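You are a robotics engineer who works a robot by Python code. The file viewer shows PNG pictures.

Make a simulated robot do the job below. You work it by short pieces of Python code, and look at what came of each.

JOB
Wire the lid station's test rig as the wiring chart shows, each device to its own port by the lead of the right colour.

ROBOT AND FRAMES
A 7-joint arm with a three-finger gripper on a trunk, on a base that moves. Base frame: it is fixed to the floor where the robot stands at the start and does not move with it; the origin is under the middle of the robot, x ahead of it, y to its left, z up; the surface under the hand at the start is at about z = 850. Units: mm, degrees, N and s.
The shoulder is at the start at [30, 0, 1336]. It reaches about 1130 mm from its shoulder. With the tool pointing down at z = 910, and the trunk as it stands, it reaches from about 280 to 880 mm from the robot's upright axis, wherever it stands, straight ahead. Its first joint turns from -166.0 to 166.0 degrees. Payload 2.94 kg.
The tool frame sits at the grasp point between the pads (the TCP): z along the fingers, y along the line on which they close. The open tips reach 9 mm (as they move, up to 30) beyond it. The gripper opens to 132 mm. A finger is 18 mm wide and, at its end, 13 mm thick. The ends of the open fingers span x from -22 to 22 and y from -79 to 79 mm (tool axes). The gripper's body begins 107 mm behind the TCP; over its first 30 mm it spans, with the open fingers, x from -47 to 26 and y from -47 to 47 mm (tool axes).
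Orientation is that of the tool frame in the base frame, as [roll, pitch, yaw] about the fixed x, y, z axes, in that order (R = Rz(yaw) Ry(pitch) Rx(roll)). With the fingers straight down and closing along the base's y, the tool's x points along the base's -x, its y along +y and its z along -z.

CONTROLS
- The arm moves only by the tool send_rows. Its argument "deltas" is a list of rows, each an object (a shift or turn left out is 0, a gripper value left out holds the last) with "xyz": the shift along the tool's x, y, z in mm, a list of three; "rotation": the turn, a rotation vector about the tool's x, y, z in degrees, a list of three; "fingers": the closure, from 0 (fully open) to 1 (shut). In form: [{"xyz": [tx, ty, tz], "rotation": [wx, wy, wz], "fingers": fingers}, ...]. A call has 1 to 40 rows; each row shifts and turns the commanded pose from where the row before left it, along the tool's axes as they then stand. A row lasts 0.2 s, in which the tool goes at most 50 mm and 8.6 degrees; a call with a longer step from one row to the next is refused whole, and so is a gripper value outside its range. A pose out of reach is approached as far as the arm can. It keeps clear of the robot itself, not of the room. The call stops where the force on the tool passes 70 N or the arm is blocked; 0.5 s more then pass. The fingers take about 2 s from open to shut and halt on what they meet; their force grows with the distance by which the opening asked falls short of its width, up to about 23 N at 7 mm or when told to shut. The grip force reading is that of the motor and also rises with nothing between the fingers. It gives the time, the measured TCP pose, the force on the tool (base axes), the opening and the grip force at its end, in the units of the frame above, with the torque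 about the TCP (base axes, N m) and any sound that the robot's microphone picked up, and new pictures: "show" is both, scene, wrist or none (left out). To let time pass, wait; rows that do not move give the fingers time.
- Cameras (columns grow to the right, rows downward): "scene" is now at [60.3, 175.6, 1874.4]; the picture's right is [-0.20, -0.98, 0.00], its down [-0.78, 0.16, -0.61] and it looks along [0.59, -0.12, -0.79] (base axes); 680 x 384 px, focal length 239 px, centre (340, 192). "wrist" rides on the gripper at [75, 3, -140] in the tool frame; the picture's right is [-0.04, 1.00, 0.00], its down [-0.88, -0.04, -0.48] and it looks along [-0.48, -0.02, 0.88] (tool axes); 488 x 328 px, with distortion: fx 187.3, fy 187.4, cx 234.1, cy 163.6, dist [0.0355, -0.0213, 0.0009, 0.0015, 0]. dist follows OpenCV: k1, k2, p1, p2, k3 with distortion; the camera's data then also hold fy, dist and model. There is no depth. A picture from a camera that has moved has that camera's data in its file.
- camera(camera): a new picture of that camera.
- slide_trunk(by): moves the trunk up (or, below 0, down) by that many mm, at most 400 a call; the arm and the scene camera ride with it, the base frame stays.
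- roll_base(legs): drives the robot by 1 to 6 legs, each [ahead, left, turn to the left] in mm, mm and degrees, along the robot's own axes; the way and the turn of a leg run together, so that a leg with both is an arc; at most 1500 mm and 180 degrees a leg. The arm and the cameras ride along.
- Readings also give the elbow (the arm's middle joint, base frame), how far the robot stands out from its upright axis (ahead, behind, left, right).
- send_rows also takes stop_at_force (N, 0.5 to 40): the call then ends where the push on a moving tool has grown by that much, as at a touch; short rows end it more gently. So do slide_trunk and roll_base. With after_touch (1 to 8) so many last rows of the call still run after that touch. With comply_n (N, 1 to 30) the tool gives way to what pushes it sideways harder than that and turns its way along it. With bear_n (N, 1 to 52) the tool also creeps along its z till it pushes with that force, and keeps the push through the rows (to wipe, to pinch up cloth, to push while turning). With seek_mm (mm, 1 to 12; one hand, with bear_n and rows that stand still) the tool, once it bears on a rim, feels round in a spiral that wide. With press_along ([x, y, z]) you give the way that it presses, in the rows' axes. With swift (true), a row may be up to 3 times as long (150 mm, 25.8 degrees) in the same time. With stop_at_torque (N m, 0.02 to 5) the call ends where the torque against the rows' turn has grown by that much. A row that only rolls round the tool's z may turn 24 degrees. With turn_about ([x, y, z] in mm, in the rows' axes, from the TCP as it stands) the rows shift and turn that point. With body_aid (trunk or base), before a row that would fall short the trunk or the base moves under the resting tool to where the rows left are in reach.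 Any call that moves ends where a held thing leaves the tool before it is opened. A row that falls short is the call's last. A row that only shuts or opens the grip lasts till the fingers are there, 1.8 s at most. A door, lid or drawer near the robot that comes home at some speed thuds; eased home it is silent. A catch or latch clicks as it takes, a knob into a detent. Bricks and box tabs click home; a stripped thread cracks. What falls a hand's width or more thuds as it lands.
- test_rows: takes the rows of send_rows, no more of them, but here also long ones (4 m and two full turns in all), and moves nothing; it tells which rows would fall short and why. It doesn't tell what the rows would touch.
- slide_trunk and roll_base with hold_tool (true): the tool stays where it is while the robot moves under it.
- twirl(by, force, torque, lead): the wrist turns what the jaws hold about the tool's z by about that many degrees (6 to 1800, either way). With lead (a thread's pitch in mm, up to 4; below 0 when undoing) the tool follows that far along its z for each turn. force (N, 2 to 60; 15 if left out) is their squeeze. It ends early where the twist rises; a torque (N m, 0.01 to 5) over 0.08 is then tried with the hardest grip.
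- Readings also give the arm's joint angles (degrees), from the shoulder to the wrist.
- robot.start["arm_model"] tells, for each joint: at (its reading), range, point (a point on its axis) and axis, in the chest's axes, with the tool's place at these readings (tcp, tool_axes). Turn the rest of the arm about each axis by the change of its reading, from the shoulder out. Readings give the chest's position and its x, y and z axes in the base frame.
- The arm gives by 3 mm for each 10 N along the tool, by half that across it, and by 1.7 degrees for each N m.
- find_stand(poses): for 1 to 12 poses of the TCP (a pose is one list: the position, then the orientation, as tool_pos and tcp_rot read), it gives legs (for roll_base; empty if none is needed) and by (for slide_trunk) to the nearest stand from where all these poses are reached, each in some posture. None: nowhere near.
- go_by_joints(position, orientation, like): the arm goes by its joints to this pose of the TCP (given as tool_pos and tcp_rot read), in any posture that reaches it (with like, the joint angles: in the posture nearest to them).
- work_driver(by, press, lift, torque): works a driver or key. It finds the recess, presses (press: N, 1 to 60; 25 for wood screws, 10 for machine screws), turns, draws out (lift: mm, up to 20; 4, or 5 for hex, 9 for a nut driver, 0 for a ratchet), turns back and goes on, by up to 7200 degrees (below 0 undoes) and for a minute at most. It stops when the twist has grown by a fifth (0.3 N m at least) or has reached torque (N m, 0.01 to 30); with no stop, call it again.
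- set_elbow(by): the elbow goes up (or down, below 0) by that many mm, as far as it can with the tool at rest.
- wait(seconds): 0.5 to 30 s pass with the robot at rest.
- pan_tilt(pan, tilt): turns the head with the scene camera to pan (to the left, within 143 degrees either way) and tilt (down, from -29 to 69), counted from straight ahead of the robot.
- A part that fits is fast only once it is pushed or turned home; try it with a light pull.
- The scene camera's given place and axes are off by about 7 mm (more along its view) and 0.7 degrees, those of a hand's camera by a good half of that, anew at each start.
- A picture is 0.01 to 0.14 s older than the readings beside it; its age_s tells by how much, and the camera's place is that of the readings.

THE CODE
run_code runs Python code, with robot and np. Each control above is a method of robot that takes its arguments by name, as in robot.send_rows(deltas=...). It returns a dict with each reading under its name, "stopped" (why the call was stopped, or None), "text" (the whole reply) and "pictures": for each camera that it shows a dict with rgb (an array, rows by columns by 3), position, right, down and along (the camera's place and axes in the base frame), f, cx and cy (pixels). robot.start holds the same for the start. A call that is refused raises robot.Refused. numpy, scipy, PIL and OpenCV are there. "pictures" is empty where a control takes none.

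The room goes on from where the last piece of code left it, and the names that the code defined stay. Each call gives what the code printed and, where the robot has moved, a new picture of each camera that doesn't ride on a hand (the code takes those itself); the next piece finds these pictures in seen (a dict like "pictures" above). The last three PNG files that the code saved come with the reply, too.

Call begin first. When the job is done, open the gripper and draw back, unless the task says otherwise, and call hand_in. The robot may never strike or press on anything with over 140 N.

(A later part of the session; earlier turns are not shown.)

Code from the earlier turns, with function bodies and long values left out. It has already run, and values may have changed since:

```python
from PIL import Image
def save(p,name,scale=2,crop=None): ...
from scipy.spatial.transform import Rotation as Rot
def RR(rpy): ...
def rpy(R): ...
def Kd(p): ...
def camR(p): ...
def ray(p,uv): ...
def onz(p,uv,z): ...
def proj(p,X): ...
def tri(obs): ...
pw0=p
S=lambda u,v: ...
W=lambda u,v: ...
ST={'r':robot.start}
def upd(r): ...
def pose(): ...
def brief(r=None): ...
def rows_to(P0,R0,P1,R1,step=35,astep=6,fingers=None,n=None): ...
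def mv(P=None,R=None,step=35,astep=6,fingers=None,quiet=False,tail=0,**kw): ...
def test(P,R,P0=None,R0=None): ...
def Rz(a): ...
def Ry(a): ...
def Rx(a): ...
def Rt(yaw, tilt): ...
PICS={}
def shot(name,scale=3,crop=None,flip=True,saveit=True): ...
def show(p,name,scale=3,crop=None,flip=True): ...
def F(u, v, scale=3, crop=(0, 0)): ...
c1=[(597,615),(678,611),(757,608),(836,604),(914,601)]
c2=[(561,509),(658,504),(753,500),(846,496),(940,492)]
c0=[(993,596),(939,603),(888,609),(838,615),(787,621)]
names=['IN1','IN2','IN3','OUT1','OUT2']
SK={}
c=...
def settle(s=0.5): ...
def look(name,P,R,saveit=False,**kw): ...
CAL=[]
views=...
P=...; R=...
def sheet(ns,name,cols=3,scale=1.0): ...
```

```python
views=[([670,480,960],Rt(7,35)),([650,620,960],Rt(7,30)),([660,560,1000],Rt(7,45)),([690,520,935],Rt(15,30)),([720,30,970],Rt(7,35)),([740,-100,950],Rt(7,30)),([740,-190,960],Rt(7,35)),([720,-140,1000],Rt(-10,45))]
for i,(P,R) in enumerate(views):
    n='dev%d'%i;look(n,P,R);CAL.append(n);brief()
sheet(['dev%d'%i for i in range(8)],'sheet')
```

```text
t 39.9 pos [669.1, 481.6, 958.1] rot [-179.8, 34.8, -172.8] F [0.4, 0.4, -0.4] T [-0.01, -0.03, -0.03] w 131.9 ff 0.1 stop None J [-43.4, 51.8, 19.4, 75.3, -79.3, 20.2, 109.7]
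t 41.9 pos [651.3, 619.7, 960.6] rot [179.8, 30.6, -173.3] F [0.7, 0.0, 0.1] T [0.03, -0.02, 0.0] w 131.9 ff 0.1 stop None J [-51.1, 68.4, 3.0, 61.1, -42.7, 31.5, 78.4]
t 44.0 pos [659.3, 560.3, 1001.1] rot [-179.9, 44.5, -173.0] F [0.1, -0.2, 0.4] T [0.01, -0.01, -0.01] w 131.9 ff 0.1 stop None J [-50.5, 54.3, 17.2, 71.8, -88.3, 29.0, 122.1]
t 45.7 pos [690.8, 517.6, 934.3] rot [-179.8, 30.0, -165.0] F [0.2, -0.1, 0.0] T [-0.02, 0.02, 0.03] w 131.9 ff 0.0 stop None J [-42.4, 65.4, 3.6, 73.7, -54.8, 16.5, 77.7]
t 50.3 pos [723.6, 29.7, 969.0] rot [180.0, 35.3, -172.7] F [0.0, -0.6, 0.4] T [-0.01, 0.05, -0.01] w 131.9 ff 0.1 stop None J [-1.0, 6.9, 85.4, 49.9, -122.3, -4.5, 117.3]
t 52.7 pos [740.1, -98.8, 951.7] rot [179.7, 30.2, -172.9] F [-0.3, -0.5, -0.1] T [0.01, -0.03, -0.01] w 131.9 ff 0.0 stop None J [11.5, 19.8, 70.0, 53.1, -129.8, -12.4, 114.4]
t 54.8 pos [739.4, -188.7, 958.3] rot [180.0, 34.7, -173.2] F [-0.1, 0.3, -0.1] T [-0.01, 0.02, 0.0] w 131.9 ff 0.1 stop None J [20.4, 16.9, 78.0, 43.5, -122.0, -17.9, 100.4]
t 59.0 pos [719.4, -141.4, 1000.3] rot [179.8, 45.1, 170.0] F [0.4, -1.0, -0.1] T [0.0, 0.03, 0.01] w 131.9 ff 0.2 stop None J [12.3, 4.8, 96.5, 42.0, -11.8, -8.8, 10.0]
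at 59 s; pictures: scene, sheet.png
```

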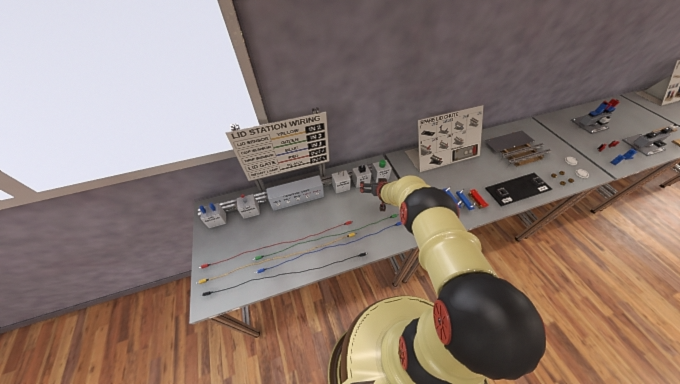

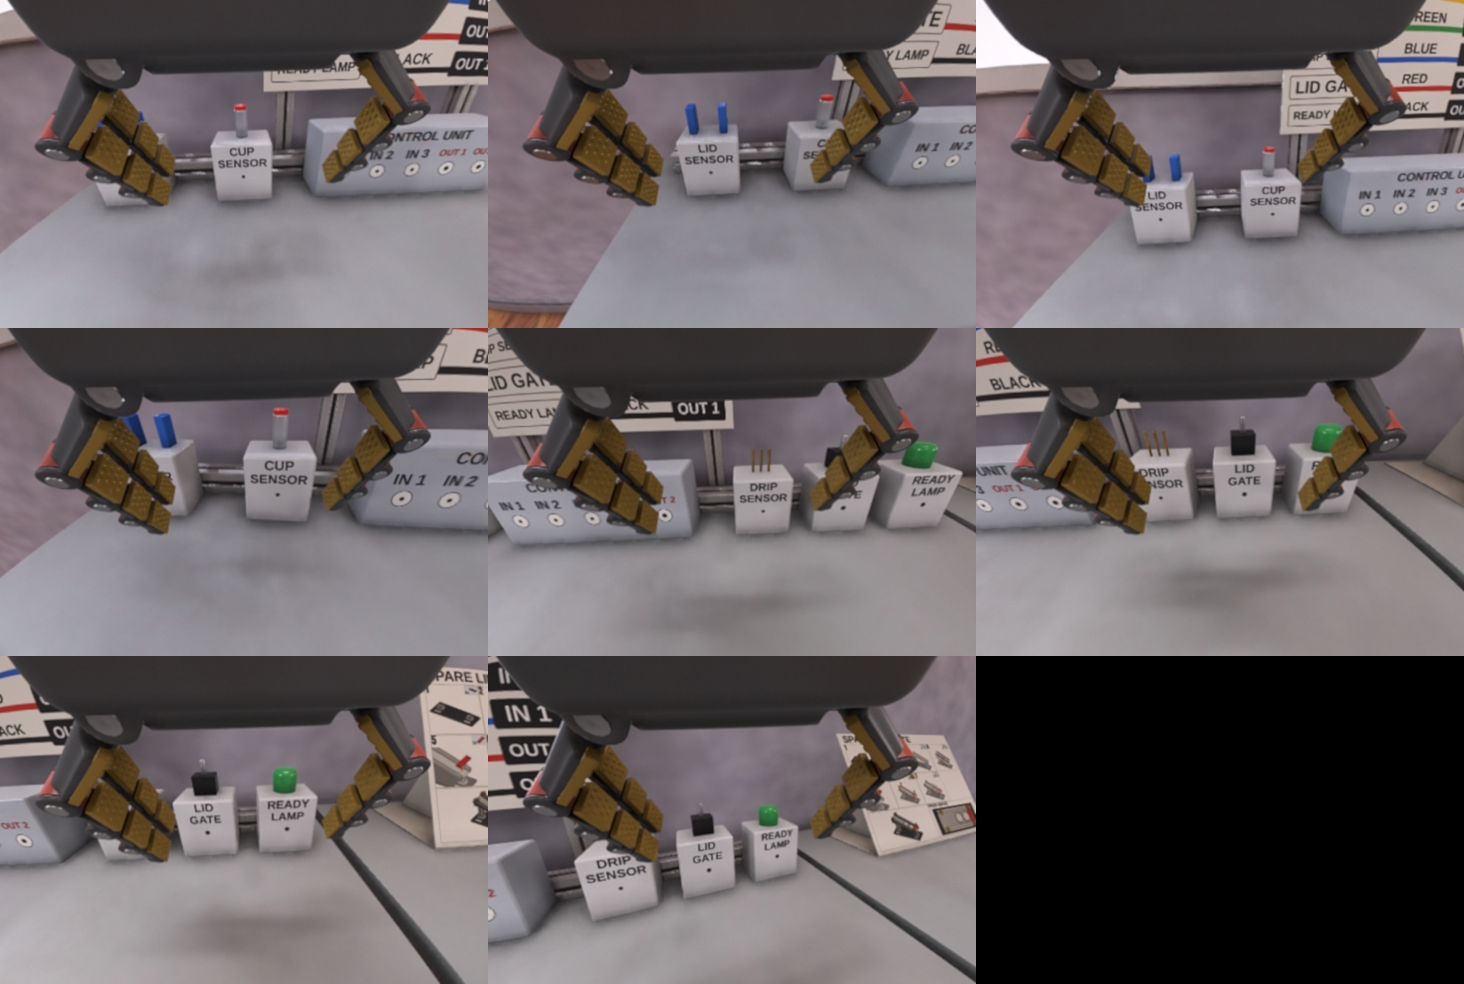

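```python
from scipy import ndimage as ndi
from scipy.optimize import least_squares
def sh(u,v): return np.array([487-(u%488),327-(v%328)],float)
SK['DRIP']=np.array([815.6,11.7,892.3]);SK['GATE']=np.array([830.4,-106.3,892.7])
SK['LAMP']=tri([(PICS['dev6'],sh(287,829)),(PICS['dev4'],sh(917,505)),(PICS['dev7'],sh(777,856))])[0]
SK['CUP']=tri([(PICS['dev0'],sh(243,177)),(PICS['dev2'],sh(1272,214)),(PICS['cal6'],sh(43,895))])[0]
SK['LID']=tri([(PICS['dev1'],sh(710,172)),(PICS['dev2'],sh(1160,219)),(PICS['cu1'],F(96,637))])[0]
print(SK)
def gray(p): return np.asarray(p['rgb']).astype(float)@np.array([.3,.5,.2])
def hole(p,uv,rad=3.5):
    g=gray(p);u,v=uv
    if not(8<u<479 and 8<v<319): return None
    d=ndi.gaussian_filter(g,2.2)-ndi.gaussian_filter(g,0.7)
    Y,X=np.mgrid[:g.shape[0],:g.shape[1]]
    m=(X-u)**2+(Y-v)**2<rad**2
    i=np.argmax(np.where(m,d,-99));y,x=np.unravel_index(i,g.shape)
    if d[y,x]<12: return None
    w=3;sub=g[y-w:y+w+1,x-w:x+w+1];yy,xx=np.mgrid[-w:w+1,-w:w+1]
    mm=(xx**2+yy**2)<=10
    def f(a): return ((a[0]-a[1]*np.exp(-((xx-a[2])**2/(2*a[4]**2)+(yy-a[3])**2/(2*a[5]**2))))-sub)[mm]
    s=least_squares(f,[sub.max(),sub.max()-sub.min(),0,0,1.2,1.2])
    rgb=np.asarray(p['rgb']).astype(float)[y-w:y+w+1,x-w:x+w+1].reshape(-1,3).mean(0)
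    if s.x[0]<110 or abs(s.x[2])>1 or abs(s.x[3])>1 or rgb[0]-rgb[2]>20 or np.std(s.fun)>14: return None
    return np.array([x+s.x[2],y+s.x[3]])
OBS=[]
for n in CAL:
    p=PICS[n]
    for k,X in SK.items():
        if (X-p['position'])@p['along']<50 or np.linalg.norm(X-p['position'])>420: continue
        uv=proj(p,X)[0];h=hole(p,uv)
        if h is not None: OBS.append((n,k,h))
print(len(OBS))
keys=list(SK)
Pm0=np.array([76.,2.8,-140]);Rm0=RR([-28.5,0,92.5])
def campose(p,x,src):
    dR=Rot.from_rotvec(x[3:6]).as_matrix()
    if src=='cam': R=camR(p);return np.array(p['position'])+R@x[:3],R@dR
    return p['tp']+p['tR']@(Pm0+Rm0@x[:3]),p['tR']@Rm0@dR
def withpose(p,P,R):
    q=dict(p);q['position']=P;q['right'],q['down'],q['along']=R.T;return q
def BA(src,OBS):
    def f(x):
        res=[]
        Q={n:withpose(PICS[n],*campose(PICS[n],x,src)) for n in CAL}
        for n,k,h in OBS:
            i=keys.index(k);res.append(proj(Q[n],x[6+3*i:9+3*i])[0]-h)
        return np.concatenate(res)
    x0=np.concatenate([np.zeros(6)]+[SK[k] for k in keys])
    s=least_squares(f,x0,loss='soft_l1',f_scale=.5,x_scale='jac')
    print(src,'rms',np.std(s.fun),'med',np.median(abs(s.fun)),s.x[:3],np.degrees(s.x[3:6]))
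    print(s.x[6:].reshape(-1,3));return s
s1=BA('cam',OBS);s2=BA('tool',OBS)
for n in CAL:
    print(n,' '.join('%s(%.1f,%.1f)'%(o[1],*e) for o,e in zip(OBS,s1.fun.reshape(-1,2)) if o[0]==n))
```

```text
{'IN1': array([770.46, 357.13, 893.59]), 'IN2': array([776.54, 305.87, 894.28]), 'IN3': array([781.86, 255.69, 894.83]), 'OUT1': array([788.17, 205.88, 894.91]), 'OUT2': array([796.8 , 154.98, 893.01]), 'DRIP': array([815.6,  11.7, 892.3]), 'GATE': array([ 830.4, -106.3,  892.7]), 'LAMP': array([ 859.77, -231.96,  882.44]), 'CUP': array([760.34, 505.45, 889.98]), 'LID': array([742.15, 673.58, 888.66])}
68
cam rms 0.4806953567051803 med 0.1892670178378637 [-7.03  6.41  4.12] [-0.24  0.07  0.48]
[[ 780.63  350.13  898.43]
 [ 786.31  299.55  898.73]
 [ 797.13  250.3   895.06]
 [ 802.67  199.29  895.39]
 [ 809.58  148.12  894.64]
 [ 828.3     3.26  892.89]
 [ 843.22 -117.08  892.28]
 [ 854.01 -235.41  894.92]
 [ 770.04  499.45  894.12]
 [ 749.07  666.98  896.12]]
tool rms 0.6836863531176816 med 0.32175139878452796 [-2.32  7.83  4.51] [-0.13 -0.16  0.22]
[[ 779.4   352.49  900.16]
 [ 785.29  302.51  900.16]
 [ 797.49  253.77  896.02]
 [ 802.83  202.9   896.68]
 [ 811.88  150.8   894.5 ]
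 [ 830.56    5.43  894.14]
 [ 845.16 -114.76  893.42]
 [ 849.9  -231.53  897.77]
 [ 770.97  501.71  893.87]
 [ 748.1   670.29  896.62]]
cal0 IN1(-0.0,0.1) IN2(-0.2,0.3) IN3(0.0,-0.0) OUT1(0.1,0.0) DRIP(0.3,-0.1) CUP(-0.1,-0.3)
cal1 IN1(0.1,-0.2) IN2(-0.8,-0.1) IN3(-0.1,-0.0)
cal2 IN2(0.9,-0.2) IN3(0.2,-0.3) OUT1(0.2,-0.2) OUT2(0.1,-0.2) DRIP(-0.0,-0.4) CUP(0.2,-0.1)
cal3 IN1(-0.3,-1.0) IN2(-0.4,-0.9) IN3(-0.2,-0.1) OUT1(-0.2,-0.1) OUT2(-0.1,0.1) DRIP(0.1,0.4)
cal4 IN1(-0.4,0.4) IN2(-0.6,0.4) IN3(-0.2,-0.3) OUT1(-0.1,-0.3) OUT2(-0.0,-0.5) DRIP(0.2,-1.1) CUP(-0.1,-0.1)
cal5 IN1(1.5,0.2) IN2(1.3,0.2) OUT1(0.1,-0.2) OUT2(-0.3,-0.4)
cal6 CUP(0.0,0.4)
cal7 IN1(-0.8,-0.1) IN3(-0.1,-0.2) OUT1(0.0,-0.2) OUT2(0.2,-0.2) CUP(0.2,-0.2)
cal8 IN1(0.6,0.0) IN2(0.4,0.0) IN3(0.1,0.1) OUT1(0.0,0.1) OUT2(-0.2,0.1) DRIP(-0.7,-0.1)
cal9 IN1(-0.4,-0.1) IN2(-0.4,0.0) IN3(-0.1,0.8) OUT1(-0.1,0.8) OUT2(-0.1,1.0) DRIP(-0.3,1.3)
cal10 IN2(-0.1,1.2) IN3(0.1,0.5) OUT1(-0.1,0.6) DRIP(-0.1,0.0) CUP(-0.2,0.4)
dev0 CUP(0.0,0.1)
dev1 LID(0.0,-0.6)
dev2 CUP(0.1,-0.1) LID(-0.0,0.6)
dev3 IN1(0.4,2.9) IN2(0.7,-0.4) CUP(-0.2,-0.3)
dev4 OUT2(0.8,0.2) DRIP(0.5,-0.1) GATE(0.0,-0.1)
dev5 
dev6 LAMP(-0.0,-0.4)
dev7 GATE(0.0,0.1) LAMP(0.1,0.5)
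at 59 s; pictures: none, as the robot has not moved
```

```python
x=s1.x
u=np.array([-np.sin(np.radians(7.2)),np.cos(np.radians(7.2)),0])
for i,k in enumerate(keys): SK[k]=x[6+3*i:9+3*i].copy()
SK['IN2']=SK['IN3']+51*u;SK['IN1']=SK['IN3']+102*u
SK['LID']=SK['LID']+[0,0,-2]
for it in range(2):
    OBS=[]
    for n in CAL:
        p=withpose(PICS[n],*campose(PICS[n],x,'cam'))
        for k,X in SK.items():
            if (X-p['position'])@p['along']<50 or np.linalg.norm(X-p['position'])>450: continue
            uv=proj(p,X)[0];h=hole(p,uv,2.6)
            if h is not None: OBS.append((n,k,h))
    s1=BA('cam',OBS);x=s1.x
    for i,k in enumerate(keys): SK[k]=x[6+3*i:9+3*i].copy()
s2=BA('tool',OBS)
for n in CAL:
    print(n,' '.join('%s(%.1f,%.1f)'%(o[1],*e) for o,e in zip(OBS,s1.fun.reshape(-1,2)) if o[0]==n))
for n in CAL:
    p=PICS[n];print(n,p['tR'].T@(p['position']-p['tp']),rpy(p['tR'].T@camR(p)))
```

```text
cam rms 0.42162639775930316 med 0.21335174498343434 [-4.35  5.05  1.89] [-0.55 -0.33  0.43]
[[ 785.33  354.18  894.83]
 [ 791.27  302.69  894.85]
 [ 797.36  251.16  894.73]
 [ 803.28  199.59  894.89]
 [ 810.12  147.74  894.26]
 [ 826.43    2.73  894.44]
 [ 839.83 -116.44  895.03]
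 [ 853.38 -235.52  894.85]
 [ 769.48  500.08  894.29]
 [ 749.03  668.06  895.96]]
cam rms 0.42017749740800925 med 0.2002169198302397 [-4.48  5.2   1.93] [-0.53 -0.33  0.47]
[[ 785.7   354.24  894.84]
 [ 791.54  302.66  894.83]
 [ 797.43  251.04  894.74]
 [ 803.26  199.47  894.94]
 [ 808.88  147.97  895.11]
 [ 826.39    2.63  894.39]
 [ 839.88 -116.56  895.04]
 [ 853.39 -235.64  894.77]
 [ 769.45  499.96  894.41]
 [ 748.85  667.85  896.24]]
tool rms 0.5550229725350899 med 0.2275316821558846 [-2.54  7.29  1.44] [-0.25 -0.19  0.35]
[[ 786.4   356.87  894.82]
 [ 792.51  305.14  895.02]
 [ 798.82  253.45  894.93]
 [ 803.98  201.95  895.7 ]
 [ 810.6   149.89  895.1 ]
 [ 827.05    5.28  895.6 ]
 [ 839.85 -114.22  895.91]
 [ 854.28 -233.79  895.51]
 [ 768.85  502.    895.21]
 [ 745.16  669.62  898.2 ]]
cal0 IN1(-0.0,-0.2) IN2(0.0,-0.1) IN3(0.1,-0.1) OUT1(0.2,-0.1) DRIP(0.5,0.1) CUP(0.1,-0.4)
cal1 IN1(0.8,0.2) IN2(0.6,0.1) IN3(0.3,-0.0) DRIP(0.0,-0.3) CUP(-0.4,1.6)
cal2 IN2(-0.1,-0.3) IN3(-0.2,-0.4) OUT1(-0.2,-0.4) OUT2(-0.3,-0.3) DRIP(-0.2,-0.5) CUP(0.4,-0.2)
cal3 IN1(-0.1,-0.1) IN2(-0.0,-0.1) IN3(-0.1,-0.2) OUT1(-0.1,-0.2) OUT2(0.0,-0.2) DRIP(0.3,-0.0)
cal4 IN1(-0.2,-0.1) IN2(-0.1,-0.2) IN3(-0.1,-0.2) OUT1(-0.0,-0.1) OUT2(0.0,-0.1) DRIP(0.4,-0.3) CUP(0.2,-0.2)
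cal5 IN1(0.3,0.0) IN2(0.2,-0.1) IN3(-0.0,-0.2) OUT1(-0.1,-0.2) OUT2(-0.2,-0.2) DRIP(-0.9,-0.5)
cal6 IN1(-0.4,0.4) IN2(-0.2,0.3) IN3(-0.1,0.3) OUT1(-0.2,0.3) OUT2(-0.1,0.4) CUP(-0.3,0.3)
cal7 IN1(-0.0,-0.4) IN2(-0.1,-0.4) IN3(-0.0,-0.4) OUT1(0.1,-0.4) OUT2(0.1,-0.4) CUP(0.4,-0.8)
cal8 IN1(0.4,0.2) IN2(0.4,0.2) IN3(0.3,0.2) OUT1(0.2,0.3) OUT2(0.0,0.4) DRIP(-0.6,0.4)
cal9 IN1(0.2,0.5) IN2(0.2,0.5) IN3(0.2,0.4) OUT1(0.2,0.4) OUT2(0.1,0.3) DRIP(0.1,0.4)
cal10 IN2(-0.2,0.5) IN3(-0.1,0.4) OUT1(-0.1,0.5) DRIP(0.2,0.3) CUP(-0.3,0.4)
dev0 IN2(-0.2,0.4) IN3(-0.1,0.3) CUP(-0.0,0.0)
dev1 IN1(0.3,-0.9) IN2(0.4,-1.0) LID(0.0,-0.7)
dev2 IN1(-0.1,0.2) IN2(-0.0,0.2) IN3(-0.0,0.1) CUP(0.4,0.1) LID(-0.0,0.6)
dev3 IN1(-0.4,-0.2) IN2(-0.2,-0.2) CUP(-0.2,-0.3)
dev4 IN1(-0.4,0.2) IN2(-0.2,0.1) IN3(-0.2,0.1) OUT2(0.2,0.2) DRIP(-0.2,0.1) GATE(-0.1,0.4) LAMP(-0.2,0.2)
dev5 DRIP(1.3,-0.5) GATE(1.0,-0.3) LAMP(3.1,0.1)
dev6 GATE(-0.2,-0.6) LAMP(-0.3,-0.8)
dev7 DRIP(-0.1,0.3) GATE(-0.1,0.5) LAMP(-0.1,0.3)
cal0 [  76.48    2.76 -141.51] [-28.45  -0.01  92.56]
cal1 [  74.9     2.99 -139.4 ] [-28.39  -0.11  92.47]
cal2 [  74.9     4.09 -139.51] [-28.37   0.01  92.44]
cal3 [  75.03    3.66 -141.22] [-28.46  -0.04  92.66]
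cal4 [  76.24    2.28 -140.41] [-28.63   0.01  92.46]
cal5 [  75.84    4.05 -141.2 ] [-28.27  -0.24  92.46]
cal6 [  75.21    2.51 -140.7 ] [-28.25   0.09  92.5 ]
cal7 [  75.06    3.11 -141.51] [-28.42  -0.04  92.48]
cal8 [  77.43    3.83 -139.67] [-28.38   0.11  92.49]
cal9 [  76.19    2.09 -139.54] [-28.33   0.11  92.44]
cal10 [  76.84    3.08 -140.53] [-28.37  -0.04  92.54]
dev0 [  76.05    2.77 -139.94] [-28.46   0.05  92.63]
dev1 [  73.66    3.51 -141.37] [-28.32  -0.17  92.57]
dev2 [  75.82    1.91 -141.11] [-28.4   -0.06  92.4 ]
dev3 [  75.37    4.34 -141.22] [-28.6    0.16  92.3 ]
dev4 [  76.89    3.08 -141.43] [-28.42   0.15  92.45]
dev5 [  75.98    2.67 -140.01] [-28.36  -0.21  92.57]
dev6 [  74.08    3.12 -142.15] [-28.32   0.03  92.59]
dev7 [  76.19    3.81 -138.92] [-28.47  -0.08  92.4 ]
at 59 s; pictures: none, as the robot has not moved
```

```python
mv([640,-100,1020],Rt(0,10),quiet=True)
look('pl0',[600,20,930],Rt(0,0),True);brief()
look('pl1',[590,-215,930],Rt(0,0),True);brief()
look('pl2',[500,20,930],Rt(0,0),True);brief()
```

```text
t 65.1 pos [649.0, -78.2, 989.9] rot [-179.3, 17.0, 177.4] F [-1.6, -0.2, 0.2] T [0.0, 0.04, 0.02] w 131.9 ff 0.0 stop None J [7.7, 51.0, -6.2, 115.5, -159.3, -2.5, 154.4]
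t 66.5 pos [636.3, -106.6, 977.4] rot [-179.7, 13.4, 178.2] F [-0.2, 1.1, -0.1] T [0.0, -0.02, -0.01] w 131.9 ff 0.0 stop None J [10.9, 52.5, -6.2, 113.9, -162.2, -6.4, 153.5]
t 68.4 pos [621.1, -93.3, 973.2] rot [180.0, 12.0, 178.0] F [0.6, -0.8, -0.4] T [0.02, 0.01, 0.0] w 131.9 ff 0.0 stop None J [9.8, 52.3, -6.2, 115.5, -163.7, -6.4, 156.1]
at 68 s; pictures: scene, pl0.png, pl1.png, pl2.png
```

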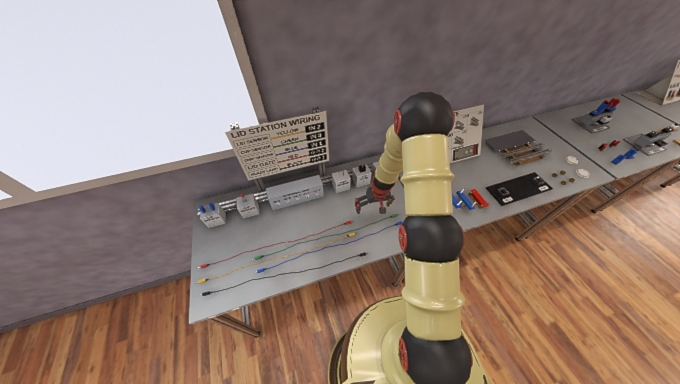

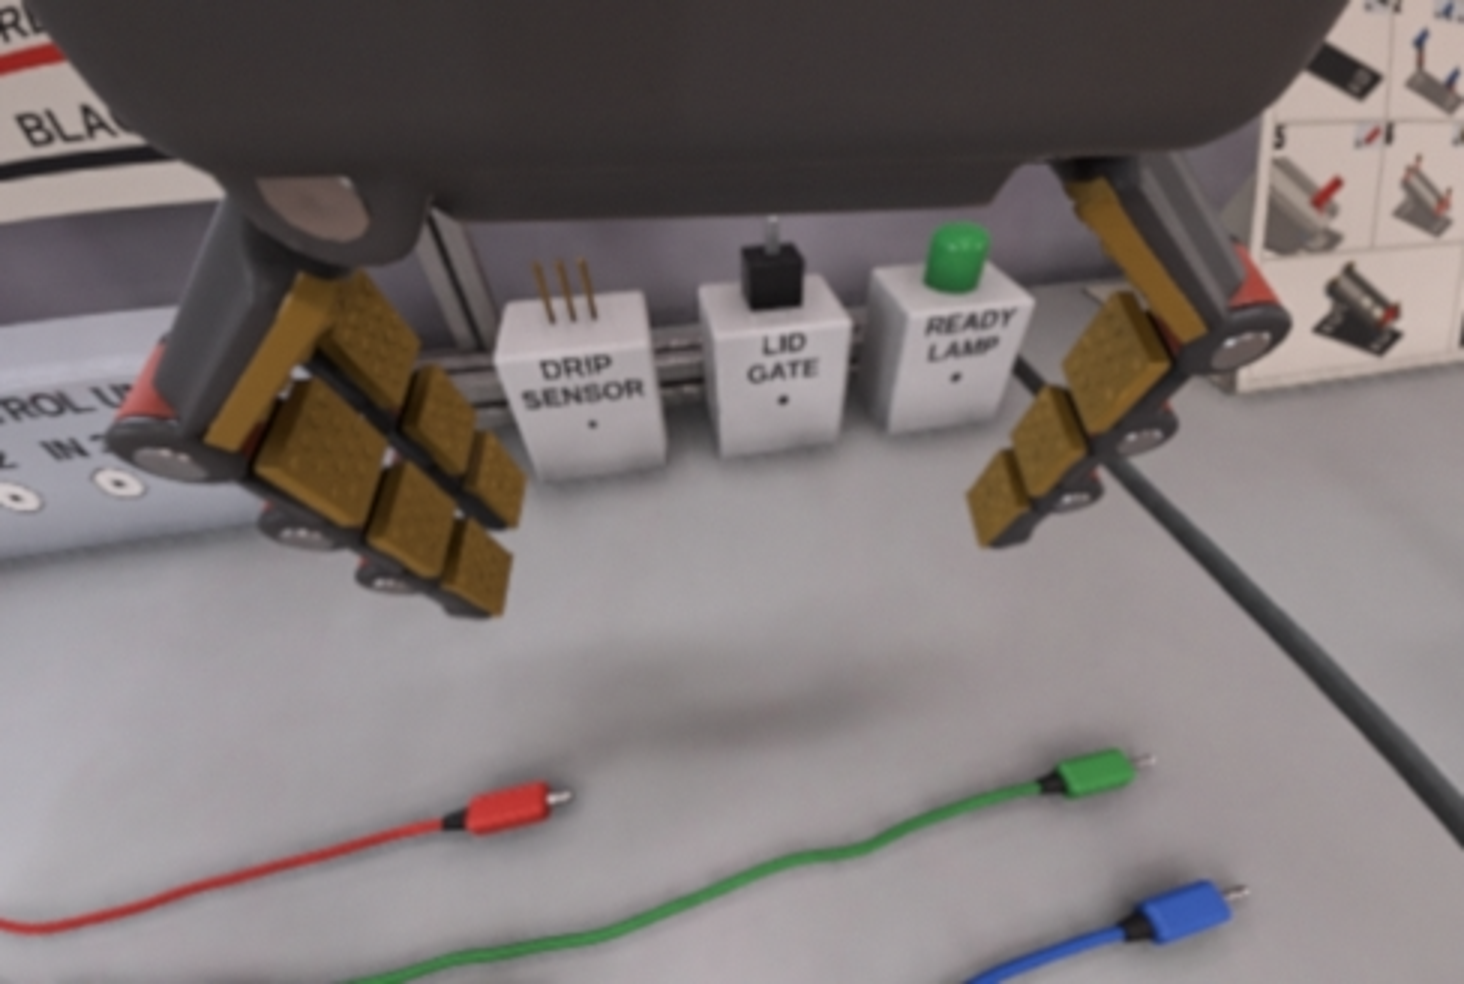

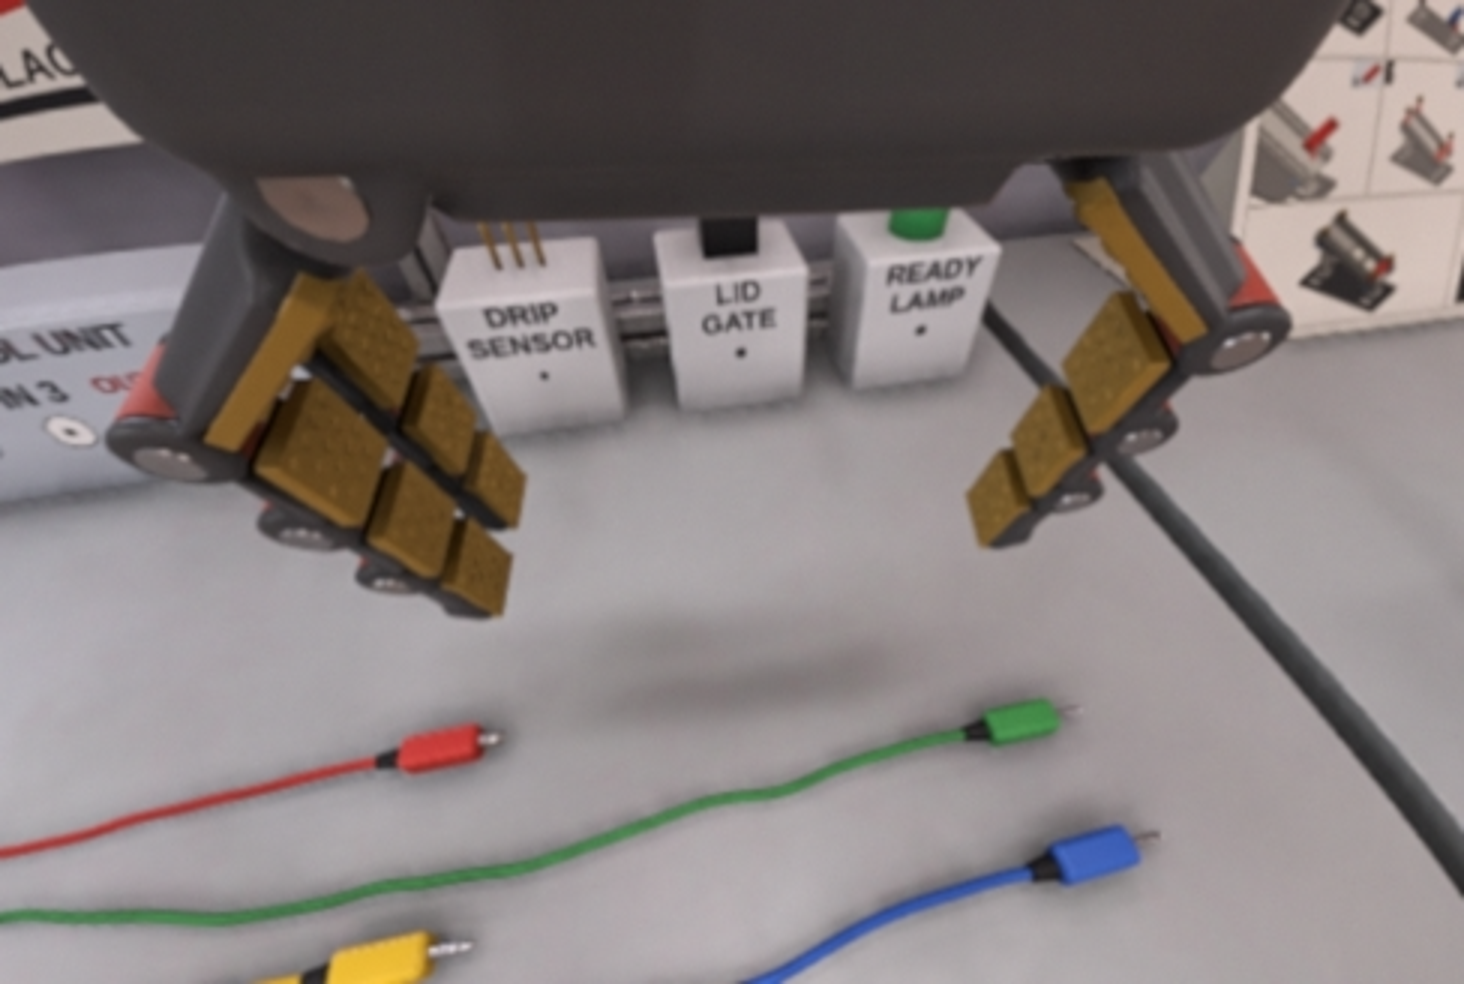

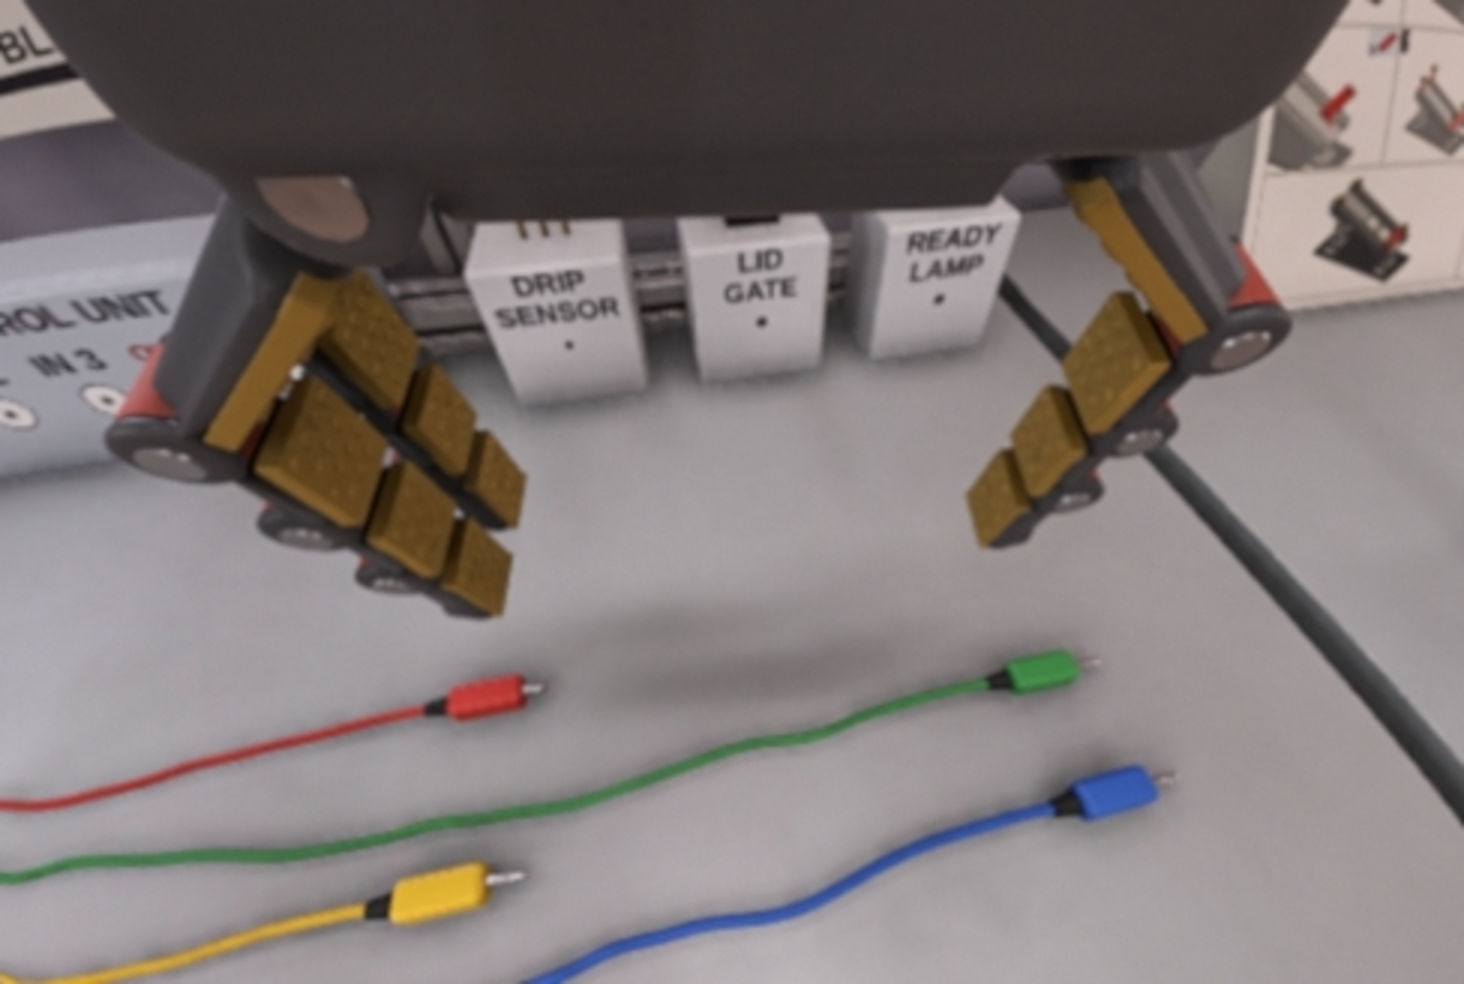

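```python
AM=robot.start['arm_model']
def chest(r=None):
    r=r or ST['r'];return np.array(r['chest position']),np.array(r['chest axes']).T
def FK(q,ch=None):
    R=np.eye(3);t=np.zeros(3);pts=[]
    for a,p0,ax,qi in zip(AM['at'],AM['point'],AM['axis'],q):
        p0=np.array(p0);ax=np.array(ax)/np.linalg.norm(ax)
        pts.append(R@p0+t)
        Ri=Rot.from_rotvec(ax*np.radians(qi-a)).as_matrix()
        t=t+R@(p0-Ri@p0);R=R@Ri
    cp,cR=ch or chest()
    return cp+cR@(R@np.array(AM['tcp'])+t),cR@R@np.array(AM['tool_axes']).T,[cp+cR@p for p in pts]
print(FK(ST['r']['joint angles'])[:2],pose())
def IK(P,R,q0,ch=None,w=0.02):
    lo,hi=np.array(AM['range']).T;q0=np.clip(np.array(q0,float),lo+1,hi-1)
    def f(q):
        a,b,_=FK(q,ch);return np.concatenate([a-P,5*np.degrees(Rot.from_matrix(R.T@b).as_rotvec()),w*(q-q0)])
    s=least_squares(f,q0,bounds=(lo,hi));return s.x,np.linalg.norm(s.fun[:6])
def gj(P,R,like):
    r=upd(robot.go_by_joints(position=[float(x) for x in P],orientation=[float(x) for x in rpy(R)],like=[float(x) for x in like]));brief(r);return r
_mv=mv
def mv(P=None,R=None,check=True,**kw):
    P0,R0=pose();P=P0 if P is None else np.array(P,float);R=R0 if R is None else R
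    r=_mv(P,R,**kw);a,b=pose()
    e=np.linalg.norm(a-P);ea=np.degrees(Rot.from_matrix(R.T@b).magnitude())
    if check and not r['stopped'] and (e>8 or ea>3):
        print(r['text']);raise RuntimeError('fell short %.1f mm %.1f deg'%(e,ea))
    if check and r['stopped'] and 'stop_at_force' not in kw: raise RuntimeError('stopped '+str(r['stopped']))
    return r
q,e=IK(np.array([600,-50,1020.]),Rt(0,0),[0,25,25,85,0,45,0]);print(q,e)
mv([620,-93,1030],pose()[1],check=False)
gj([600,-50,1030],Rt(0,0),q)
print(ST['r']['text'])
```

```text
(array([618.5 , -94.29, 976.43]), array([[-0.98,  0.03,  0.21],
       [ 0.03,  1.  , -0.  ],
       [-0.21,  0.  , -0.98]])) (array([621.1, -93.3, 973.2]), array([[-0.98,  0.03,  0.21],
       [ 0.03,  1.  , -0.01],
       [-0.21,  0.  , -0.98]]))
[ 4.84 28.87 32.22 88.41 -0.13 30.38 -4.73] 0.002403487935538723
t 69.1 pos [620.9, -92.4, 988.0] rot [179.7, 12.3, 178.2] F [-0.2, 0.5, -0.2] T [-0.01, 0.02, -0.01] w 131.9 ff 0.1 stop None J [9.9, 51.1, -7.3, 116.8, -163.8, -7.2, 156.2]
t 73.6 pos [599.4, -49.5, 1031.0] rot [-179.8, -0.1, -179.9] F [0.4, 0.5, 0.8] T [0.01, 0.01, 0.0] w 131.9 ff 0.0 stop None J [5.0, 45.3, -10.8, 115.0, -0.4, 30.2, -4.8]
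time: 73.6
tool_pos: [599.4, -49.5, 1031.0]
tcp_rot: [-179.8, -0.1, -179.9]
contact_force: [0.4, 0.5, 0.8]
torque: [0.01, 0.01, 0.0]
grip_width: 131.9
finger_force: 0.0
joint angles: [5.0, 45.3, -10.8, 115.0, -0.4, 30.2, -4.8]
elbow: [348.6, -27.5, 1636.1]
trunk travel left (down, up): [-423.0, 117.0]
robot x, y, heading: [-0.4, -4.3, 0.0]
stands out: [655.0, 270.0, 275.0, 270.0]
chest position: [7.9, 1.0, 1317.1]
chest axes: [[1.0, 0.0, -0.0054], [0.0, 1.0, -0.0006], [0.0054, 0.0006, 1.0]]
head pan, tilt: [-11.7, 52.4]
at 74 s; pictures: scene
```

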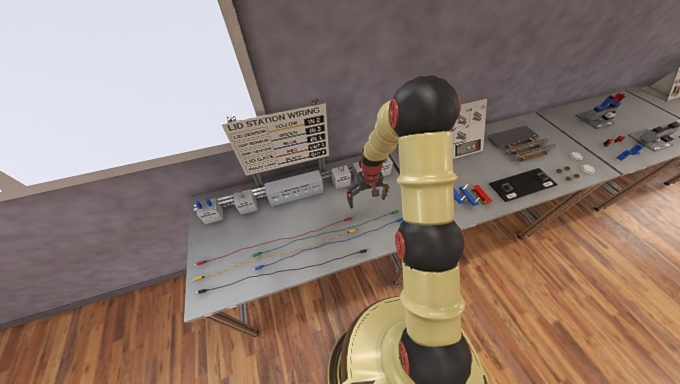

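```python
def grip(f,n=1):
    r=upd(robot.send_rows(deltas=[{'fingers':float(f)}]*n));return r
G={}
for f in [0.5,0.7,0.8,0.87,1.0]:
    grip(f);settle(0.7);brief();shot('g%d'%int(f*100),saveit=False)
sheet(['g50','g70','g80','g87'],'sheet',2,1.5)
show(PICS['g87'],'g87',5,(140,60,360,240))
show(PICS['g100'],'g100',5,(140,60,360,240))
```

```text
t 75.6 pos [600.1, -50.7, 1030.5] rot [179.8, -0.2, -179.8] F [-0.6, 0.5, -0.8] T [0.0, 0.0, -0.01] w 65.3 ff 0.0 stop None J [5.2, 45.4, -10.8, 114.8, 0.5, 30.5, -5.8]
t 77.3 pos [599.7, -50.2, 1030.4] rot [179.8, 0.2, -179.8] F [-0.1, 1.1, -0.1] T [0.02, -0.02, 0.02] w 39.3 ff 0.0 stop None J [5.2, 45.2, -10.7, 115.2, 0.3, 29.8, -5.7]
t 78.8 pos [600.2, -50.1, 1030.1] rot [179.9, 0.1, -179.8] F [-0.8, 0.8, -0.8] T [-0.01, 0.02, -0.01] w 26.3 ff 0.2 stop None J [5.1, 45.2, -10.7, 115.1, 0.2, 30.0, -5.5]
t 80.5 pos [599.0, -50.9, 1029.8] rot [179.9, 0.1, -179.8] F [-0.2, -0.2, 0.4] T [0.0, -0.01, -0.02] w 17.8 ff 0.1 stop None J [5.2, 45.3, -10.7, 115.0, 0.2, 30.0, -5.5]
t 82.4 pos [599.0, -51.1, 1030.2] rot [-180.0, 0.0, -179.8] F [-0.4, -0.1, -0.6] T [-0.01, 0.01, 0.0] w 0.2 ff 18.9 stop None J [5.2, 45.3, -10.7, 115.0, 0.1, 30.1, -5.4]
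at 82 s; pictures: scene, sheet.png, g87.png, g100.png
```

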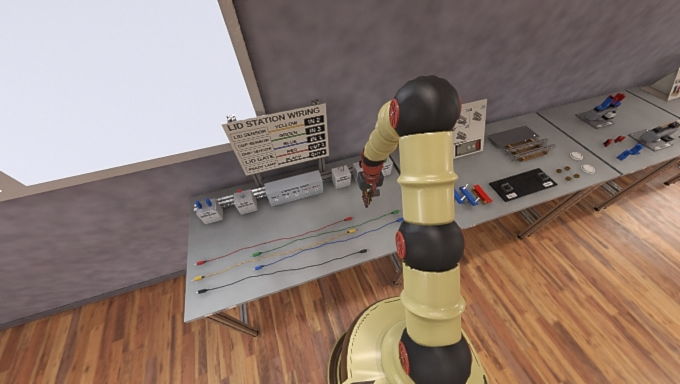

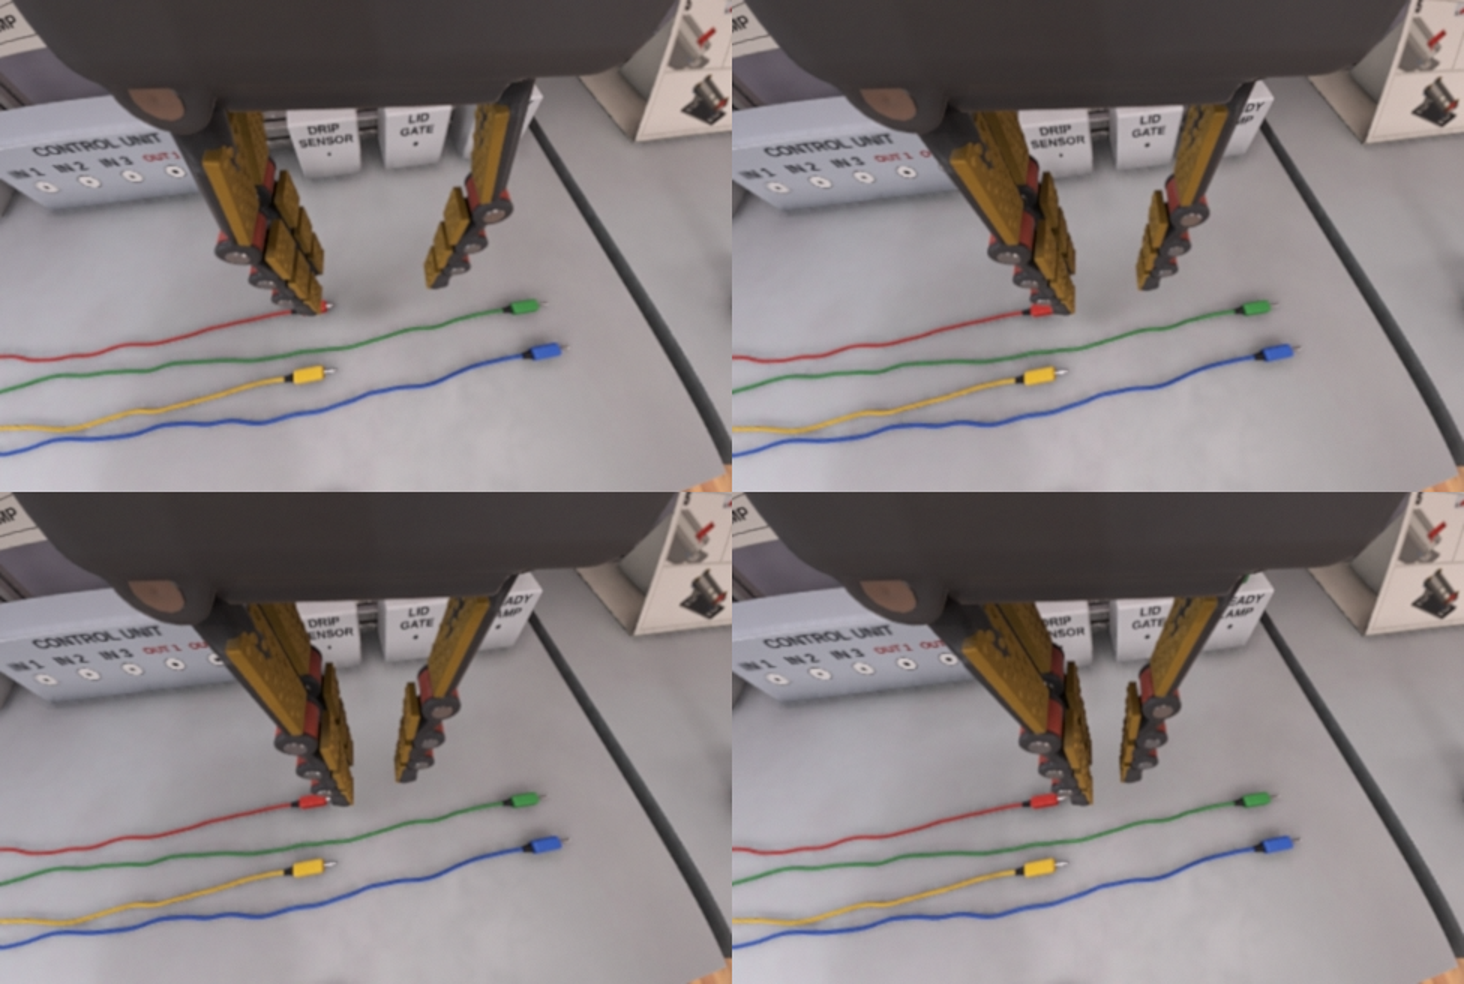

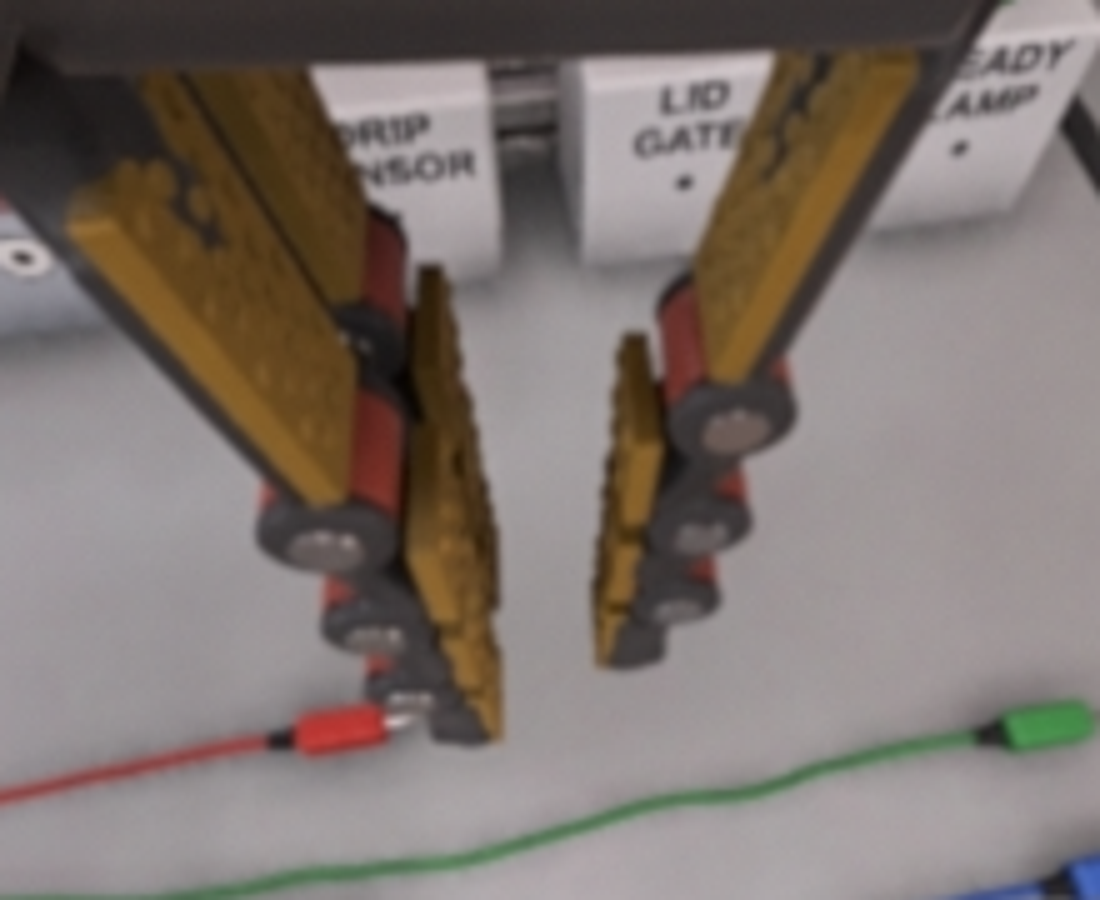

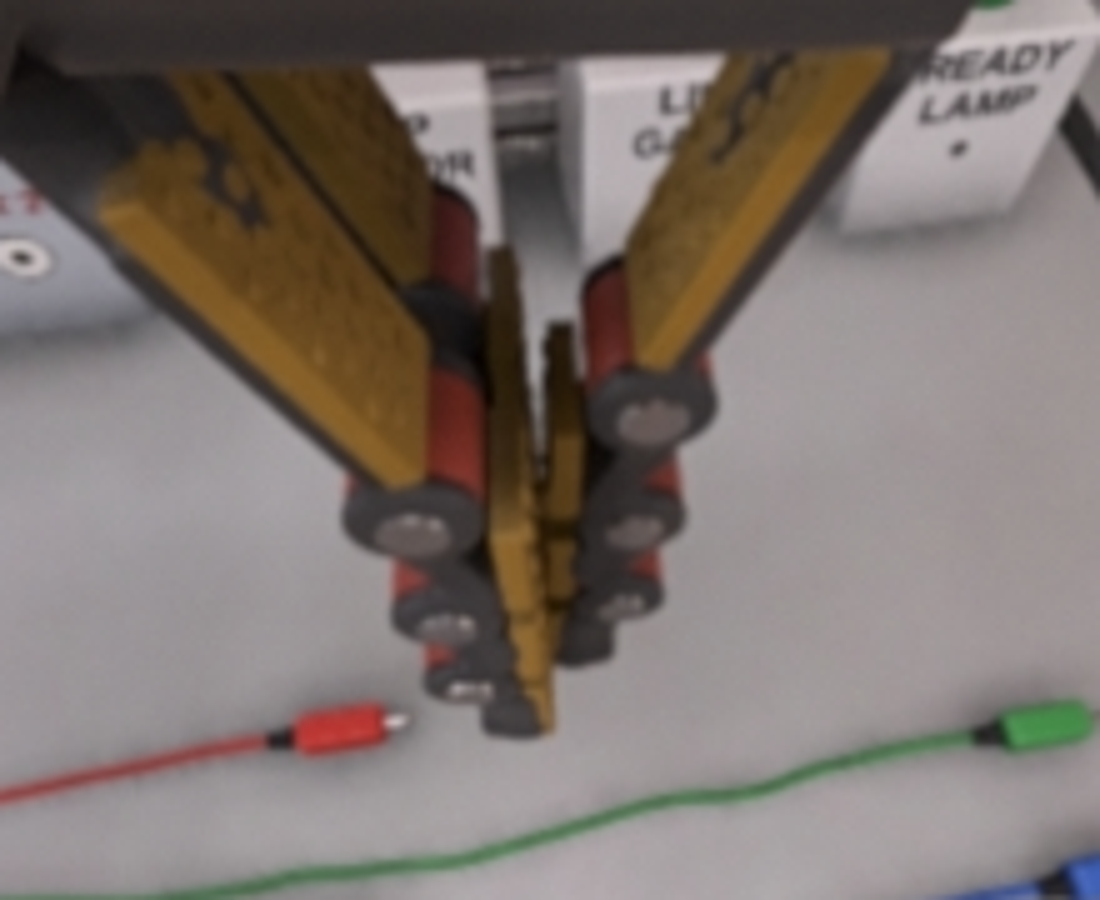

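```python
grip(0.0)
r=upd(robot.slide_trunk(by=-150,hold_tool=True));print(r['text'])
views=[([700,0,960],Rt(7,5)),([740,-50,950],Rt(7,10)),([700,-20,960],Rt(50,10)),([690,60,960],Rt(75,5)),([700,150,960],Rt(7,0)),([690,200,960],Rt(-40,10)),([690,120,960],Rt(-75,5)),([730,230,950],Rt(7,10))]
for i,(P,R) in enumerate(views):
    n='cb%d'%i;look(n,P,R);CAL.append(n);brief()
sheet(['cb%d'%i for i in range(8)],'sheet')
```

```text
time: 87.6
tool_pos: [599.7, -50.6, 1032.1]
tcp_rot: [-179.7, -0.2, -179.8]
contact_force: [-0.5, -0.5, 0.6]
torque: [-0.01, -0.02, -0.04]
grip_width: 132.0
finger_force: 0.0
joint angles: [5.1, 34.4, -16.3, 114.7, -0.3, 47.0, -5.0]
elbow: [263.9, -22.5, 1553.3]
trunk travel left (down, up): [-233.0, 307.0]
robot x, y, heading: [-0.4, -4.3, 0.0]
stands out: [655.0, 270.0, 275.0, 270.0]
chest position: [5.0, 0.7, 1168.0]
chest axes: [[1.0, 0.0, -0.005], [0.0, 1.0, -0.0006], [0.005, 0.0006, 1.0]]
head pan, tilt: [-11.7, 52.4]
t 89.4 pos [699.0, 1.1, 958.3] rot [179.8, 5.2, -173.5] F [0.4, 0.0, -0.3] T [0.0, 0.02, 0.02] w 132.0 ff 0.0 stop None J [0.3, 46.3, -14.1, 102.5, 1.3, 40.0, -7.7]
t 90.8 pos [741.2, -49.5, 949.9] rot [180.0, 9.9, -172.9] F [-0.4, 0.8, 0.6] T [0.01, -0.03, -0.01] w 132.0 ff 0.1 stop None J [4.9, 49.3, -13.8, 98.0, 3.5, 36.5, -14.8]
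t 93.3 pos [700.4, -22.2, 959.6] rot [180.0, 10.1, -129.9] F [-0.3, -0.4, 0.0] T [0.02, 0.0, 0.0] w 132.0 ff 0.0 stop None J [5.3, 45.0, -11.8, 102.1, 13.2, 39.3, -65.3]
t 95.4 pos [690.7, 61.9, 959.8] rot [-179.8, 5.0, -105.0] F [0.1, -0.5, 0.5] T [-0.01, -0.03, -0.02] w 132.0 ff 0.0 stop None J [-3.3, 45.6, -11.2, 99.4, 6.7, 44.4, -76.5]
t 98.8 pos [700.4, 150.8, 961.0] rot [-180.0, -0.3, -172.9] F [-0.2, -0.1, 0.0] T [-0.01, -0.03, -0.01] w 132.0 ff 0.0 stop None J [-12.6, 48.2, -10.2, 92.1, -0.1, 49.7, 5.4]
t 101.7 pos [688.2, 198.2, 958.7] rot [180.0, 9.8, 139.9] F [0.1, -0.5, 1.1] T [0.02, 0.02, 0.0] w 132.0 ff 0.0 stop None J [-20.0, 44.8, -7.6, 96.1, -12.6, 42.0, 69.1]
t 103.8 pos [691.1, 121.0, 960.8] rot [179.9, 4.9, 105.1] F [0.3, 0.1, 0.4] T [0.06, 0.0, -0.02] w 132.0 ff 0.0 stop None J [-12.2, 44.8, -7.0, 94.1, -6.6, 47.4, 91.6]
t 107.6 pos [729.7, 228.5, 949.5] rot [-179.8, 10.0, -173.3] F [0.3, 0.1, -0.5] T [0.0, -0.01, -0.02] w 132.0 ff 0.0 stop None J [-18.9, 47.2, -5.0, 88.9, -3.5, 38.8, 14.7]
at 108 s; pictures: scene, sheet.png
```

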